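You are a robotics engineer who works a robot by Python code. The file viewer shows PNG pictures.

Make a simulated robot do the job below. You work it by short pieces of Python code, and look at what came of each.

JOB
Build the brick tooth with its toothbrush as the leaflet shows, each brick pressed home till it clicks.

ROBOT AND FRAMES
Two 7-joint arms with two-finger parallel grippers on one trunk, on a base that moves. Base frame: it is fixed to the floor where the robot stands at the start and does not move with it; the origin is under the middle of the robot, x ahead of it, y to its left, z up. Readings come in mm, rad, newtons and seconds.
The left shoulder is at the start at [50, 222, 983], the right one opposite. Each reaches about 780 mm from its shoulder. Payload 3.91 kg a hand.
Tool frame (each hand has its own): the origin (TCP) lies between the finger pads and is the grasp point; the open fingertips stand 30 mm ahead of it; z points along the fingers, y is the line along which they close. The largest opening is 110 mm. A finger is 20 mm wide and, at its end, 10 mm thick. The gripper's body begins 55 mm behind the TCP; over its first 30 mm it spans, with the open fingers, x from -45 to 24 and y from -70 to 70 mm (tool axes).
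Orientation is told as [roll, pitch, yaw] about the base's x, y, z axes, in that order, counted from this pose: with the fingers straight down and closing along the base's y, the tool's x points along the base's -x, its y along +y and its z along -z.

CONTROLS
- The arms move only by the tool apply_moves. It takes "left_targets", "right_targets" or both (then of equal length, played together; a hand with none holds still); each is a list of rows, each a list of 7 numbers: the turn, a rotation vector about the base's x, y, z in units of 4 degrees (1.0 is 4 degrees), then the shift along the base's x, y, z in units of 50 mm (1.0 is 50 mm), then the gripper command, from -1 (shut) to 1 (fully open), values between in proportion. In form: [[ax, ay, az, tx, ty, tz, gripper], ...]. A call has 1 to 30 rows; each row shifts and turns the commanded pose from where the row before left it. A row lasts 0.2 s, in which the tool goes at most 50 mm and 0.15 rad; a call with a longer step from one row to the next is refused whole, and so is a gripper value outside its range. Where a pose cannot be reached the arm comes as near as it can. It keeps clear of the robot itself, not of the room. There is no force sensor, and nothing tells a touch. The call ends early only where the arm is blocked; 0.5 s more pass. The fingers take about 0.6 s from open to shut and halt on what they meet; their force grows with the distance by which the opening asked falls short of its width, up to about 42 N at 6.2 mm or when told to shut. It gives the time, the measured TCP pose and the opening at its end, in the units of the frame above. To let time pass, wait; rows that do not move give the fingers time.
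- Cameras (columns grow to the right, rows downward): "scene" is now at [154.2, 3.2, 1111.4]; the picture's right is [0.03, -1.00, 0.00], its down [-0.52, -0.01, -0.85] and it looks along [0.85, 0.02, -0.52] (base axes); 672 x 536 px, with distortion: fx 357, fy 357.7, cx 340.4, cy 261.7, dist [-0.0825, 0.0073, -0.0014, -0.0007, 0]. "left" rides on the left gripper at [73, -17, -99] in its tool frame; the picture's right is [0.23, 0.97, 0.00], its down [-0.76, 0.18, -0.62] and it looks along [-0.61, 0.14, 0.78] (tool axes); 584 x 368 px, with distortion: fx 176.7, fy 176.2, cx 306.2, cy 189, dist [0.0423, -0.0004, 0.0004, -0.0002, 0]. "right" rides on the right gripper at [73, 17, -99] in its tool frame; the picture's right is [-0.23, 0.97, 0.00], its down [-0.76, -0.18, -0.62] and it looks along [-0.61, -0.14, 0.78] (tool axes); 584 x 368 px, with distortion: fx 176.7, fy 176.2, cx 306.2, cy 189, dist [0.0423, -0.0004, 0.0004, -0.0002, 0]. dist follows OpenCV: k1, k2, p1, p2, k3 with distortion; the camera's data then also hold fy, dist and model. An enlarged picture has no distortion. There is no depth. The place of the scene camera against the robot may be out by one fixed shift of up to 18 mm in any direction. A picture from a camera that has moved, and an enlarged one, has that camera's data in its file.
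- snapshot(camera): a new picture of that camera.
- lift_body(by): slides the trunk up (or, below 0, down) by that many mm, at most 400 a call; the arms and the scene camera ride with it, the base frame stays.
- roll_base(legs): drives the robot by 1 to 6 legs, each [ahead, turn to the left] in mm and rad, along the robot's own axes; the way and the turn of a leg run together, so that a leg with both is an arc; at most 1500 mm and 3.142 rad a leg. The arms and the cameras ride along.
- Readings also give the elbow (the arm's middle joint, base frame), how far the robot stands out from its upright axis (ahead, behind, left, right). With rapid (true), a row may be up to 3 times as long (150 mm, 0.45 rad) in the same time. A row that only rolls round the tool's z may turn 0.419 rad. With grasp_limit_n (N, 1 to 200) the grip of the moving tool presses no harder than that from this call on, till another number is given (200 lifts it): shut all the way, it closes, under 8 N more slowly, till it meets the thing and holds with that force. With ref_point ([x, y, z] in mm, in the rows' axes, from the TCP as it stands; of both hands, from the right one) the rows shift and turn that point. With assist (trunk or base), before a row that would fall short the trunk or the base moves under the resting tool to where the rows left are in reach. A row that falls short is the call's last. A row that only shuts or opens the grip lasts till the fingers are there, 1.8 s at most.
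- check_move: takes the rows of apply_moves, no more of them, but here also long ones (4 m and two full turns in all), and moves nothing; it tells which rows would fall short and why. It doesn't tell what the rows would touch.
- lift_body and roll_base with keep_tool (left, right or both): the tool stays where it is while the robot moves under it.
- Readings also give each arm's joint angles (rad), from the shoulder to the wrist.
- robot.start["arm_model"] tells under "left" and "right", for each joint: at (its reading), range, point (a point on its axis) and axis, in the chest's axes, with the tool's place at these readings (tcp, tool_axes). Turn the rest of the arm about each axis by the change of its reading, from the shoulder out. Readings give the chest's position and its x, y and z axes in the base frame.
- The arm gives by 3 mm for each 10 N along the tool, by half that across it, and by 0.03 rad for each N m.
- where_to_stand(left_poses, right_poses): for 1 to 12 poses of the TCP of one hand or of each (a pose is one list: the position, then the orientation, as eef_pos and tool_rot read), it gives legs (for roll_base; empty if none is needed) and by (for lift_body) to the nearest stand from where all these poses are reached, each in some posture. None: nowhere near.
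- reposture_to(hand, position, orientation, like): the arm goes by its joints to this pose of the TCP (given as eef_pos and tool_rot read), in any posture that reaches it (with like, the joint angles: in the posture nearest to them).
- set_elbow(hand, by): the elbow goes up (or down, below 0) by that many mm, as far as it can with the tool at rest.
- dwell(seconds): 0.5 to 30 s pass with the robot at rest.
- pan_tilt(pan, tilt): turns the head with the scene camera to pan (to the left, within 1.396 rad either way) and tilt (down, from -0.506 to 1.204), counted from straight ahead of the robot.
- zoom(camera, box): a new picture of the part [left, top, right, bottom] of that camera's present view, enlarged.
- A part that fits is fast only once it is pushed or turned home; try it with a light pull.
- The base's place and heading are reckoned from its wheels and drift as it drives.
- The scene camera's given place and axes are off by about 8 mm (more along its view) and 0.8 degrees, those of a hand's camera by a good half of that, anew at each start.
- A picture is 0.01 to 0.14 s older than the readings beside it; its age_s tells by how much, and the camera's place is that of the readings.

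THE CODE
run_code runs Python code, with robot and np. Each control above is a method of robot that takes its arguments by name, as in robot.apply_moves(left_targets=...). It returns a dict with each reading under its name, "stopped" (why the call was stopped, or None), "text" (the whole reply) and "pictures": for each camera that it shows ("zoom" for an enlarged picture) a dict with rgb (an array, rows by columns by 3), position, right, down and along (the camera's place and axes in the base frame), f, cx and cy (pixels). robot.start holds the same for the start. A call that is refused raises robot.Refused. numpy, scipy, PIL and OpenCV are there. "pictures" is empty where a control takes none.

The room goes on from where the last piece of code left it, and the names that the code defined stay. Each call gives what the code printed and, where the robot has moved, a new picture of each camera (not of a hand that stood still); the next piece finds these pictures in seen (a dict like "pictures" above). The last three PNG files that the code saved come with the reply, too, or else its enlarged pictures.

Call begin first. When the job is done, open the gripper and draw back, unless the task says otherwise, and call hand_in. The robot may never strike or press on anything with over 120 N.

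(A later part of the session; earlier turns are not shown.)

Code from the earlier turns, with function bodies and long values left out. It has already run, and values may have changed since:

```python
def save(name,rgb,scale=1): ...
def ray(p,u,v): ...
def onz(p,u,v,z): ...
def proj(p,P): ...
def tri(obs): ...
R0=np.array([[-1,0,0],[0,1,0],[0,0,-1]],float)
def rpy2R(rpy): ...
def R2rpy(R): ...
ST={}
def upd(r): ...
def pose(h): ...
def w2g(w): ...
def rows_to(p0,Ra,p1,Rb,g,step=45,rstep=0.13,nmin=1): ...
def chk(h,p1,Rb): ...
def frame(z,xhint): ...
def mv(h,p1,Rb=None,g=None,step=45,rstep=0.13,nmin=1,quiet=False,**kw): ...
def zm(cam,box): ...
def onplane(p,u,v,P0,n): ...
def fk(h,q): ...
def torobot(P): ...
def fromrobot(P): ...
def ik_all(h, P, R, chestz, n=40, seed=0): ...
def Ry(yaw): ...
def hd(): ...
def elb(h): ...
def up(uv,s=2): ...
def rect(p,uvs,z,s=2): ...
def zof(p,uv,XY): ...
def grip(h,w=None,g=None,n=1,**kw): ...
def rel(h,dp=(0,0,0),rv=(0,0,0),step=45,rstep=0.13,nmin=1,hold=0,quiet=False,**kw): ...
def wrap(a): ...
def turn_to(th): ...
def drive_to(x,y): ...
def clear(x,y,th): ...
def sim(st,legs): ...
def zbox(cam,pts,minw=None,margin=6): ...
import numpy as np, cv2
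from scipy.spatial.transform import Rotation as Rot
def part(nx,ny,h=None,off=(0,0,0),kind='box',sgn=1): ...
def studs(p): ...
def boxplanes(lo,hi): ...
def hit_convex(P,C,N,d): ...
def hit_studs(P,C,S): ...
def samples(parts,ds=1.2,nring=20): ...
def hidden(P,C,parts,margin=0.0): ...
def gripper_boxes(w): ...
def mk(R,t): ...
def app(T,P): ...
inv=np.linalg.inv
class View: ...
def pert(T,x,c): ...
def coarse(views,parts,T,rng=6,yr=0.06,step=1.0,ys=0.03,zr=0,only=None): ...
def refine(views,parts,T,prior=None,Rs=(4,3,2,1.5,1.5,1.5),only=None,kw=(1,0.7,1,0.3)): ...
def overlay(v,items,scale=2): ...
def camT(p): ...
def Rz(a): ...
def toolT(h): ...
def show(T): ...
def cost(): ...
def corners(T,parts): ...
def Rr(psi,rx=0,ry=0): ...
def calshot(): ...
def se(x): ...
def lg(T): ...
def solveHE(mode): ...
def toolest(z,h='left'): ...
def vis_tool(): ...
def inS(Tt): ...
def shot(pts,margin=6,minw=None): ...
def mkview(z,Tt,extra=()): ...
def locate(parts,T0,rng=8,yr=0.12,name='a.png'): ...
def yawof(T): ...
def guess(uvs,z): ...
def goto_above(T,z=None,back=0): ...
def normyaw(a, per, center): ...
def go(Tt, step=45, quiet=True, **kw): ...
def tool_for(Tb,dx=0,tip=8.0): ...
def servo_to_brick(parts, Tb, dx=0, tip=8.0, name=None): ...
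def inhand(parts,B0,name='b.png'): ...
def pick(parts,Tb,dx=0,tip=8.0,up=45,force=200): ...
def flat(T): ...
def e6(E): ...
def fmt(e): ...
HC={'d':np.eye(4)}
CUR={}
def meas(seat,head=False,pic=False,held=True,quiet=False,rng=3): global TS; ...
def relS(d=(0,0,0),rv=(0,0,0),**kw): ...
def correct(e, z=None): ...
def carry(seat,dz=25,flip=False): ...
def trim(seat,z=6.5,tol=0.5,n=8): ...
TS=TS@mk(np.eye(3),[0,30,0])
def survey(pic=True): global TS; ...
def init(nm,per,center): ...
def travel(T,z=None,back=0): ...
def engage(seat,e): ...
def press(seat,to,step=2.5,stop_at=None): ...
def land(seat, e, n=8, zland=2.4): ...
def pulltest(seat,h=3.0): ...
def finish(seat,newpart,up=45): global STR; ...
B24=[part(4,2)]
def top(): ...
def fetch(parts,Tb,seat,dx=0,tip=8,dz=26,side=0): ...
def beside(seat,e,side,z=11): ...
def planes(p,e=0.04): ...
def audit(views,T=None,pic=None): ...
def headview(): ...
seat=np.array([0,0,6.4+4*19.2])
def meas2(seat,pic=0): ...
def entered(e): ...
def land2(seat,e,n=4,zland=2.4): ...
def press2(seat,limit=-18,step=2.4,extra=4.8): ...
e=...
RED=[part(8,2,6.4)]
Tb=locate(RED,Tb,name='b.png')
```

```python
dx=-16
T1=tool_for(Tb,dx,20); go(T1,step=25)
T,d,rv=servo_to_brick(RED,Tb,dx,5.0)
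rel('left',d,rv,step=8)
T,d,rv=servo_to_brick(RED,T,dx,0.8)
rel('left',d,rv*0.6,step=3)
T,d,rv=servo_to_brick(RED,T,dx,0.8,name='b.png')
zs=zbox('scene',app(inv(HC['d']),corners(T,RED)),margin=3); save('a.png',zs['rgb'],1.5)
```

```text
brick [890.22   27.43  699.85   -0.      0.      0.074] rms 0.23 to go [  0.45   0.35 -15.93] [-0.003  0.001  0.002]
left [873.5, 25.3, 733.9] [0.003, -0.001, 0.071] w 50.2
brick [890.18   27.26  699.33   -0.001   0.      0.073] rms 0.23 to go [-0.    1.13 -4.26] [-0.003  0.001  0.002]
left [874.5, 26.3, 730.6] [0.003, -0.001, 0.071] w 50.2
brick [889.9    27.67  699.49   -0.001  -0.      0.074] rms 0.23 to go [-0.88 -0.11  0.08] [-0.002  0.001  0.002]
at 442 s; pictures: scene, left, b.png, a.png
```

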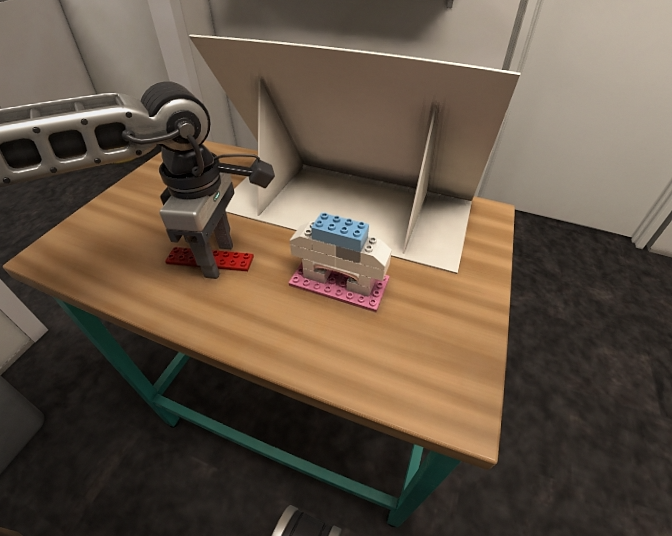

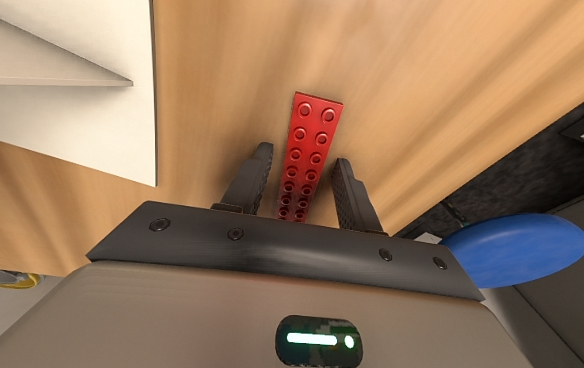

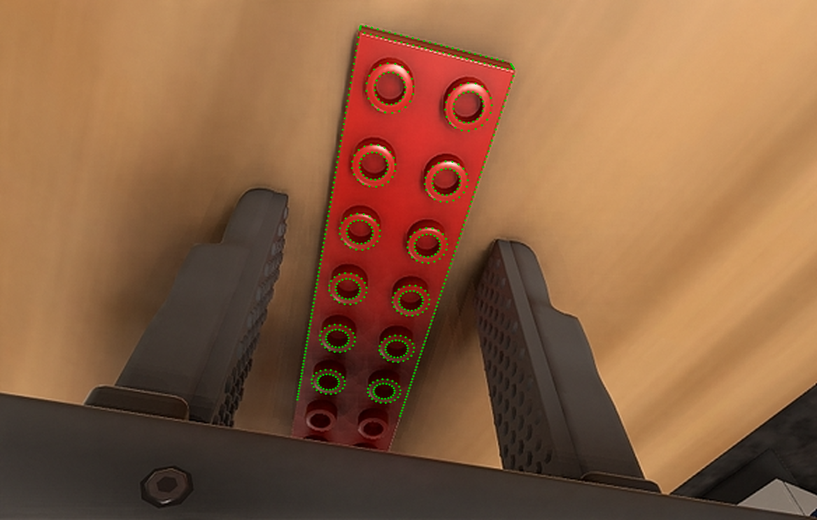

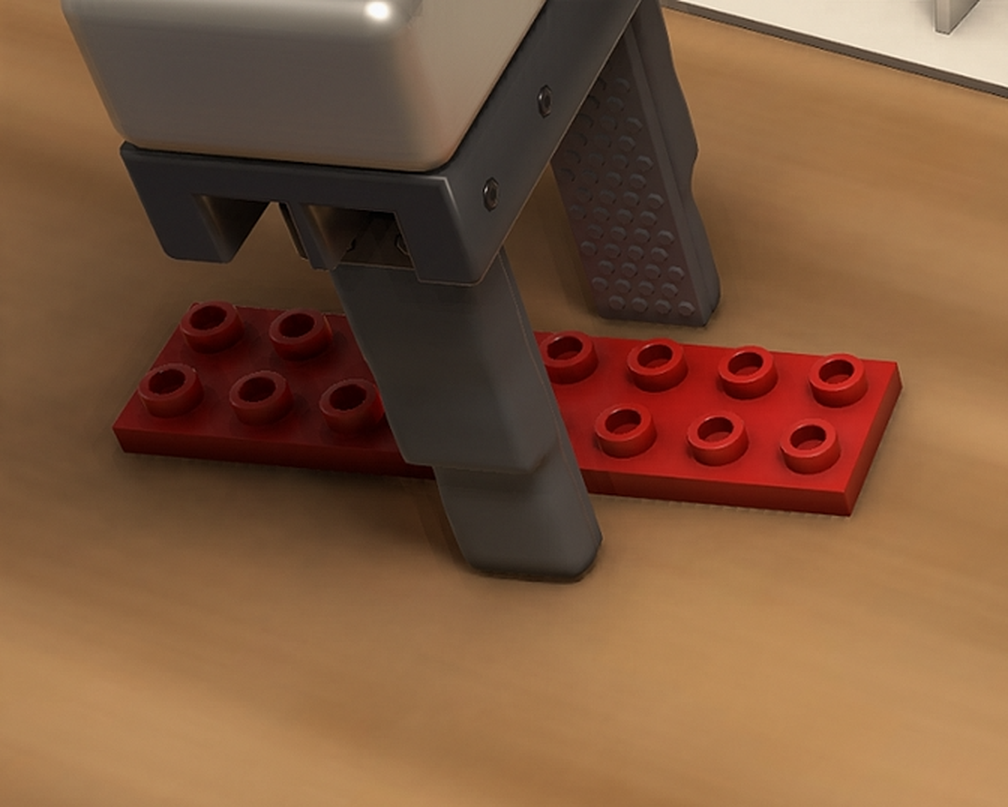

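```python
grip('left',g=-1,grasp_limit_n=15); grip('left',g=-1,grasp_limit_n=200,n=2)
rel('left',[0,0,35],step=12)
B=inhand(RED,inv(mk(R0,[dx,0,30.8])))
ok=abs(B[2,3]-30.8)<2 and ST['left_width']>28 and np.linalg.norm(Rot.from_matrix(B[:3,:3]@R0.T).as_rotvec())<0.03
seat=np.array([16,0,6.4+5*19.2])
if ok:
    B[:3,:3]=R0; CUR.update(parts=RED,B=B,half=24); CUR['zc']=top()+18+B[2,3]
    carry(seat,dz=20)
    e=meas(seat,head=True,pic=1)
```

```text
grip 31.0 [874.4, 26.3, 730.6] None
grip 30.7 [874.4, 26.3, 730.6] None
left [875.2, 26.3, 766.8] [0.003, -0.001, 0.071] w 30.7
in hand [-15.31   0.01  30.69] [ 1.8 -0.9 -3.2] n 629 rms 0.22 sd [0.124 0.067 0.2   0.009 0.005 0.002]
  elbow(robot) [283. 407. 976.] q [ 1.48  0.74 -1.29  1.77 -1.59  1.8  -0.52] chest z 993.9
hand  xyz   0.47   1.84  19.28  mrad  -2.9   4.3   3.6 | n 1142 rms 0.23 0.26 | slip [ 0.07  0.01 -0.06] | S [690.85  32.18 700.17  -0.18]
both  xyz   0.62   1.93  18.82  mrad  -3.5   2.2   3.6 | n 2478 1358 rms 0.32 0.32
at 449 s; pictures: scene, left, a.png, b.png
```

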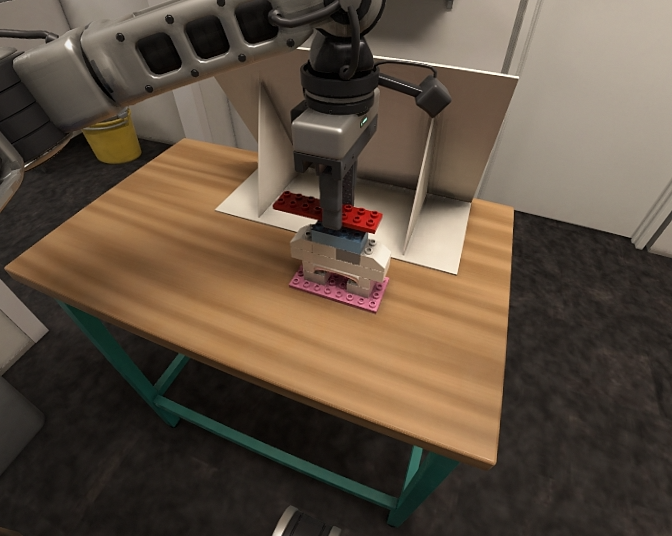

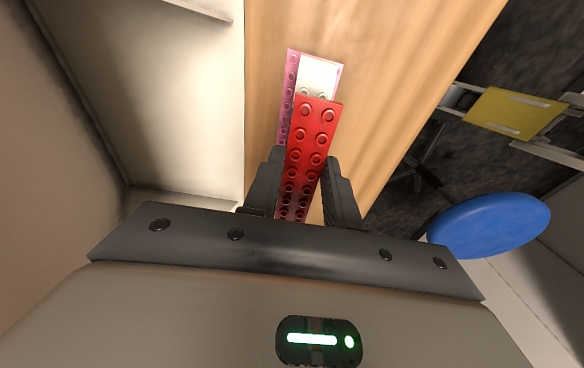

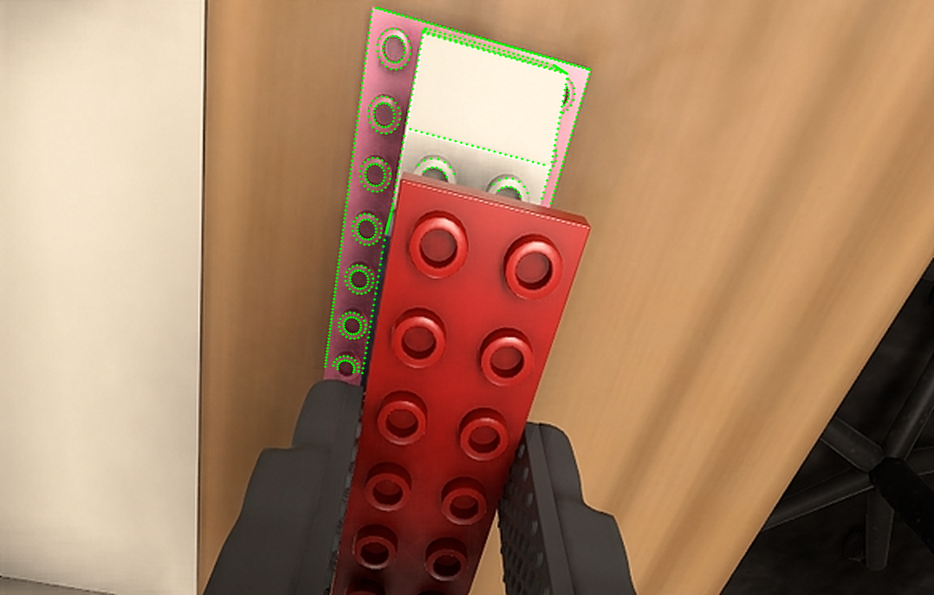

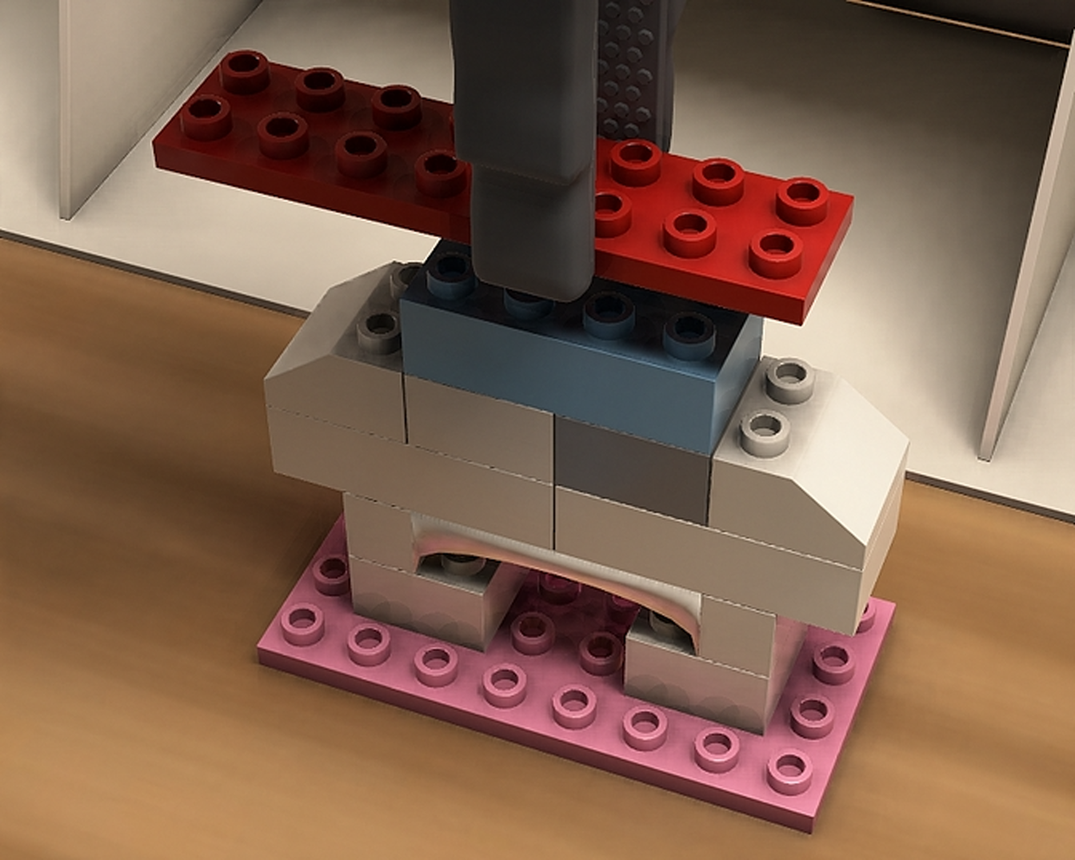

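```python
e=land2(seat,CUR['e2'])
if entered(e): e=press2(seat)
print(CUR['Bm'][:3,3])
```

```text
both  xyz   1.12   0.28   8.72  mrad  -2.4   1.8  -6.2 | n 2302 1355 rms 0.34 0.34
both  xyz   0.13   0.07   6.03  mrad  -2.0  -0.3   3.7 | n 2290 1362 rms 0.34 0.35
both  xyz   0.09   0.02   7.79  mrad  -2.7   0.1   4.2 | n 2287 1359 rms 0.34 0.35
both  xyz  -0.06  -0.04   3.30  mrad  -3.0   0.1  -0.4 | n 2227 1359 rms 0.34 0.36
entered
cmd 0.0  both  xyz  -0.08  -0.03   3.26  mrad  -3.7  -0.0  -0.3 | n 2249 1362 rms 0.34 0.35
cmd -2.4  both  xyz  -0.09  -0.03   3.07  mrad  -5.7  -0.1  -0.3 | n 2237 1362 rms 0.34 0.36
cmd -4.8  both  xyz  -0.09  -0.06   2.72  mrad  -8.3   0.4  -0.4 | n 2239 1359 rms 0.35 0.36
cmd -7.2  both  xyz  -0.12  -0.08   0.07  mrad  -8.1   0.7  -0.7 | n 2211 1313 rms 0.35 0.37
cmd -9.6  both  xyz  -0.16  -0.08   0.13  mrad  -7.9   1.0  -0.9 | n 2187 1295 rms 0.34 0.37
cmd -12.0  both  xyz  -0.17  -0.08   0.13  mrad  -9.4  -1.5  -0.8 | n 2165 1276 rms 0.35 0.38
[-15.136  -0.01   30.383]
at 453 s; pictures: scene, left, a.png, b.png
```

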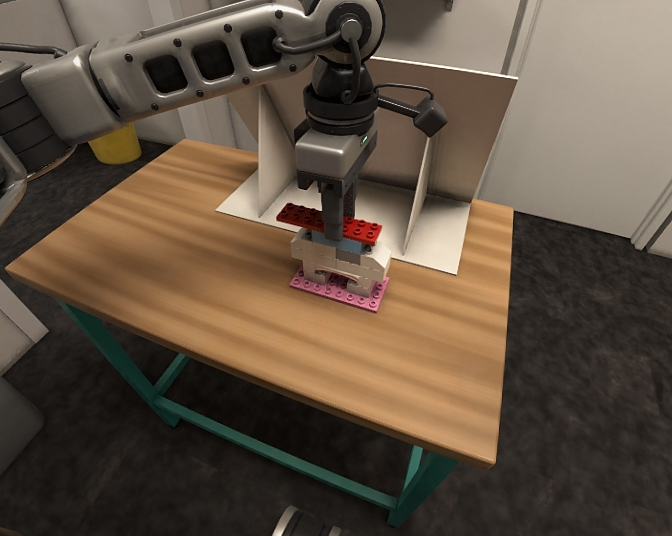

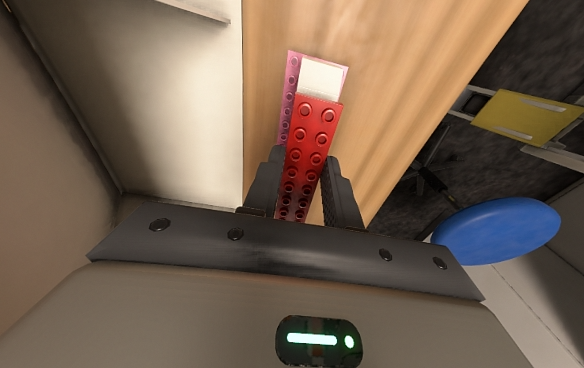

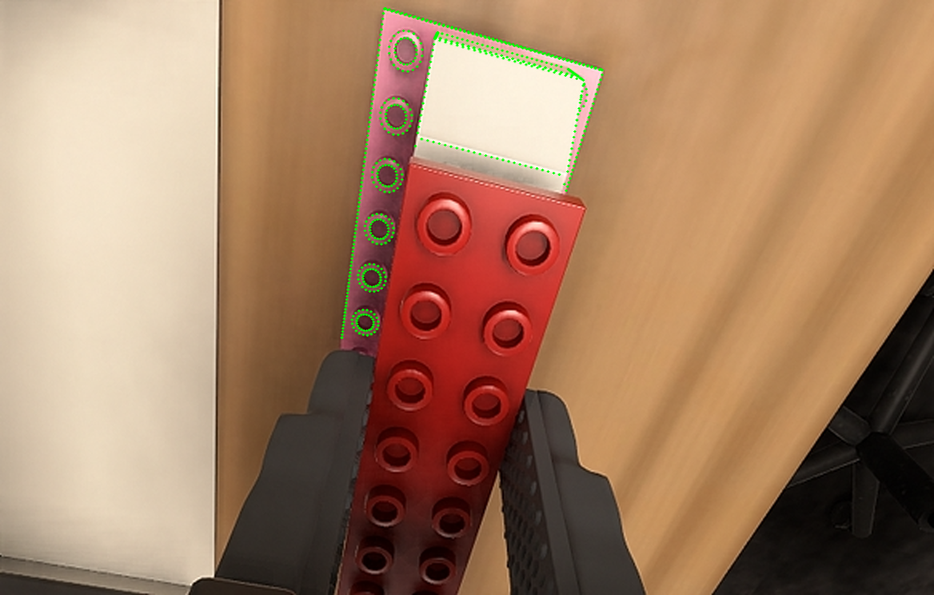

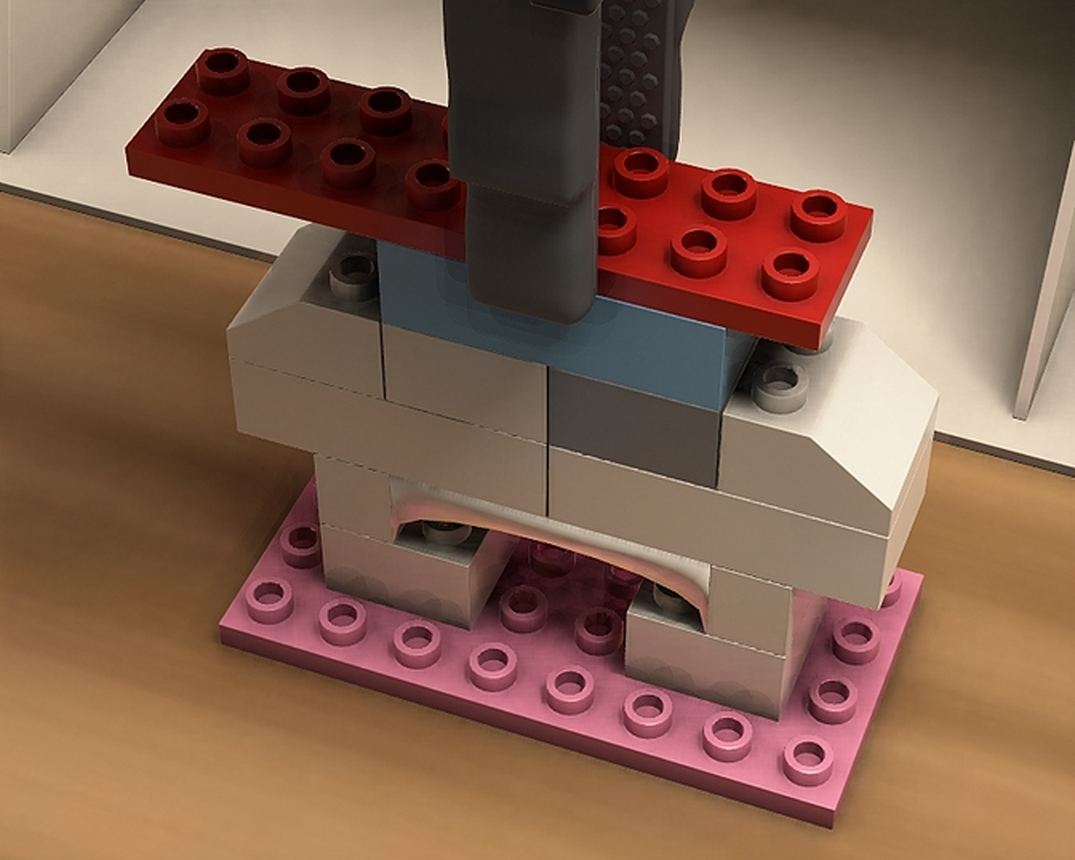

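```python
pulltest(seat); finish(seat,RED[0],up=35); survey(pic=False)
go(mk(Ry(hd()+np.pi/2),fromrobot((340,330,880))),step=30); elb('left')
vh=headview(); audit([vh]); save('a.png',vh.pic['rgb'],1.8)
```

```text
if came along : xyz  -0.64  -0.12   0.58  mrad  -6.7  -3.2  -1.8 rms 0.25 n 664 plate z 3.1
  if stayed : xyz  -0.64  -0.12   0.58  mrad  -6.7  -3.2  -1.8 rms 0.25 n 664 plate z 3.1
grip 41.8 [692.8, 30.1, 832.4] None
S [692.72   31.62  699.76    0.006  -0.001  -0.18 ] n 1684 rms 0.24
  elbow(robot) [128. 508. 996.] q [ 1.55  1.38 -1.27  2.13 -1.42  1.81 -0.79] chest z 991.3
head rms 0.37
plate   xyz   0.06  -0.13  -0.13  mrad  -7.9  -1.4   0.6 n 861 rms 0.22
legF    xyz  -0.05   0.01  -0.53  mrad  -1.0   0.7   0.8 n 93 rms 0.29
legN    xyz   0.09   0.00   0.23  mrad  -0.3  -0.7  -0.8 n 119 rms 0.26
arch    xyz   0.12  -0.08   0.08  mrad  -0.6  -0.1  -1.0 n 144 rms 0.15
2x4F    xyz  -0.04  -0.01   0.22  mrad   1.5  -0.7   0.1 n 136 rms 0.15
2x4N    xyz   0.00  -0.12   0.08  mrad   2.0   1.3  -0.2 n 199 rms 0.22
white   xyz  -0.09  -0.08   0.20  mrad   0.9  -0.2  -0.2 n 81 rms 0.10
grey    xyz  -0.40  -0.05  -0.49  mrad   1.2  -3.8   0.7 n 97 rms 0.36
slopeF  xyz  -0.12   0.15   0.17  mrad  -4.2  -1.7   1.3 n 150 rms 0.38
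slopeN  xyz   0.06   0.12   0.02  mrad  -4.8   2.0  -0.2 n 222 rms 0.33
blue    xyz  -0.06   0.10   0.36  mrad  -2.1  -0.7   0.7 n 146 rms 0.19
red     xyz  -0.09   0.28   0.18  mrad  -8.9   0.9  -1.1 n 965 rms 0.26
at 458 s; pictures: scene, left, a.png
```

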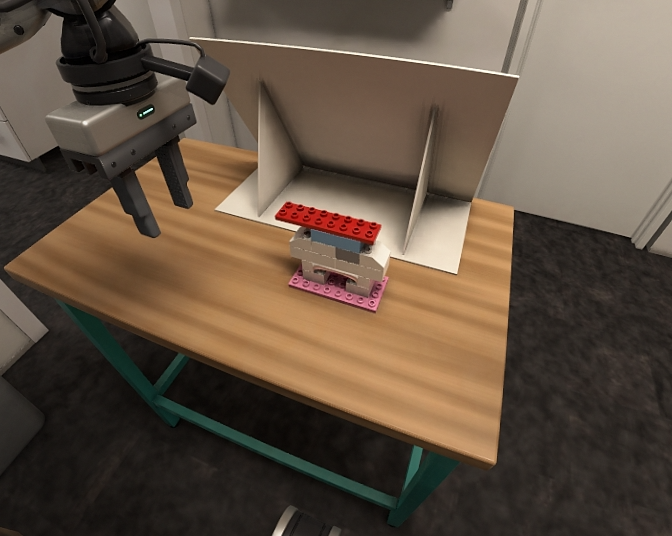

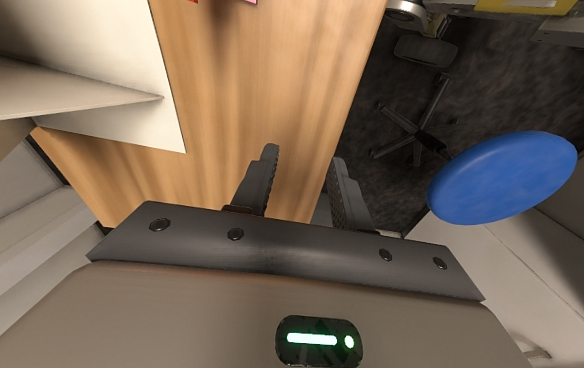

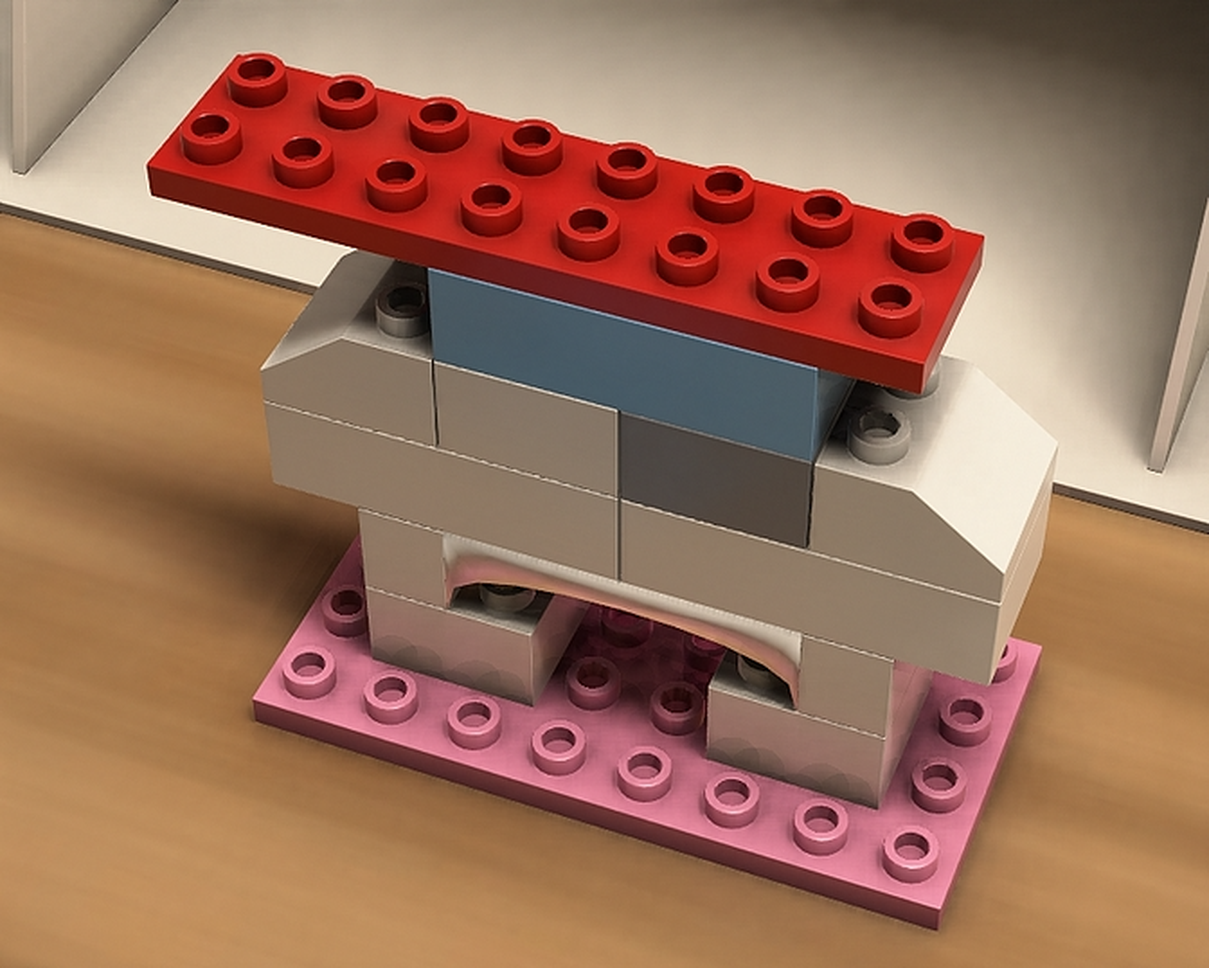

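```python
grip('left',g=1)
go(mk(Ry(hd()+1.2),fromrobot((310,370,930))),step=30); elb('left')
upd(robot.dwell(seconds=3))
vh=headview(); save('a.png',vh.pic['rgb'],1.5); print(ST['left_width'],ST['right_width'])
```

```text
grip 110.1 [863.9, 106.0, 877.6] None
  elbow(robot) [  91.  516. 1005.] q [ 1.63  1.5  -1.16  2.1  -1.32  1.97 -1.29] chest z 991.3
head rms 0.36
110.1 109.8
at 463 s; pictures: scene, left, a.png
```

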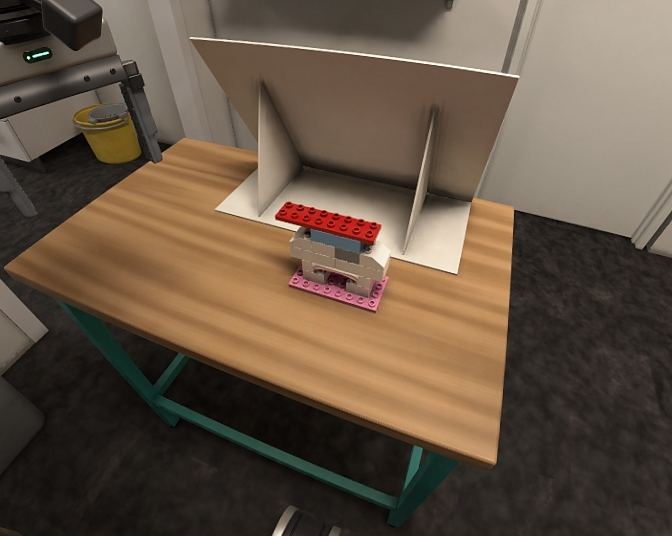

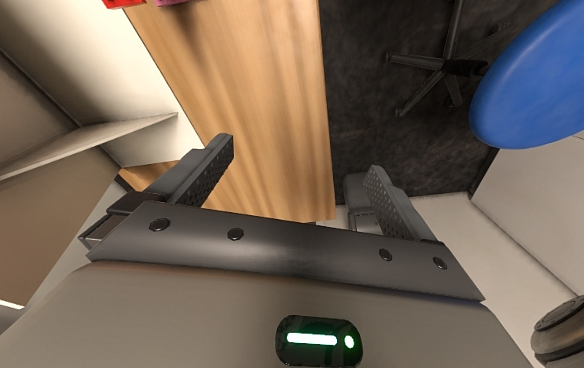

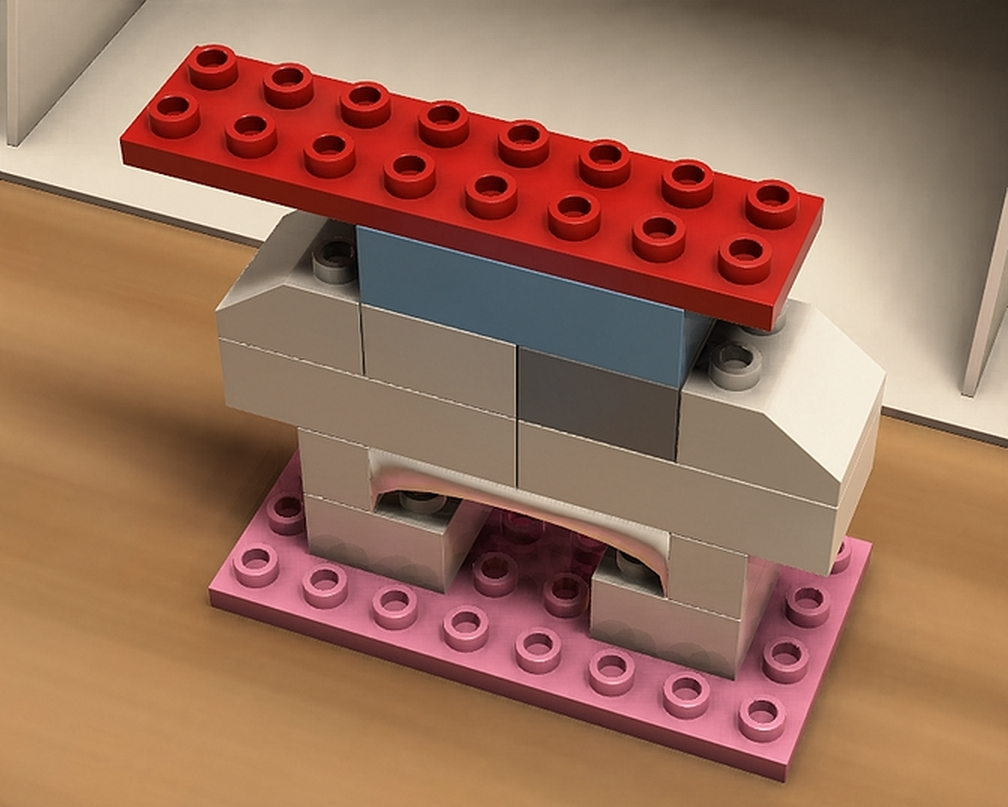

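Request:
hand_in()

```text
Handed in.
```

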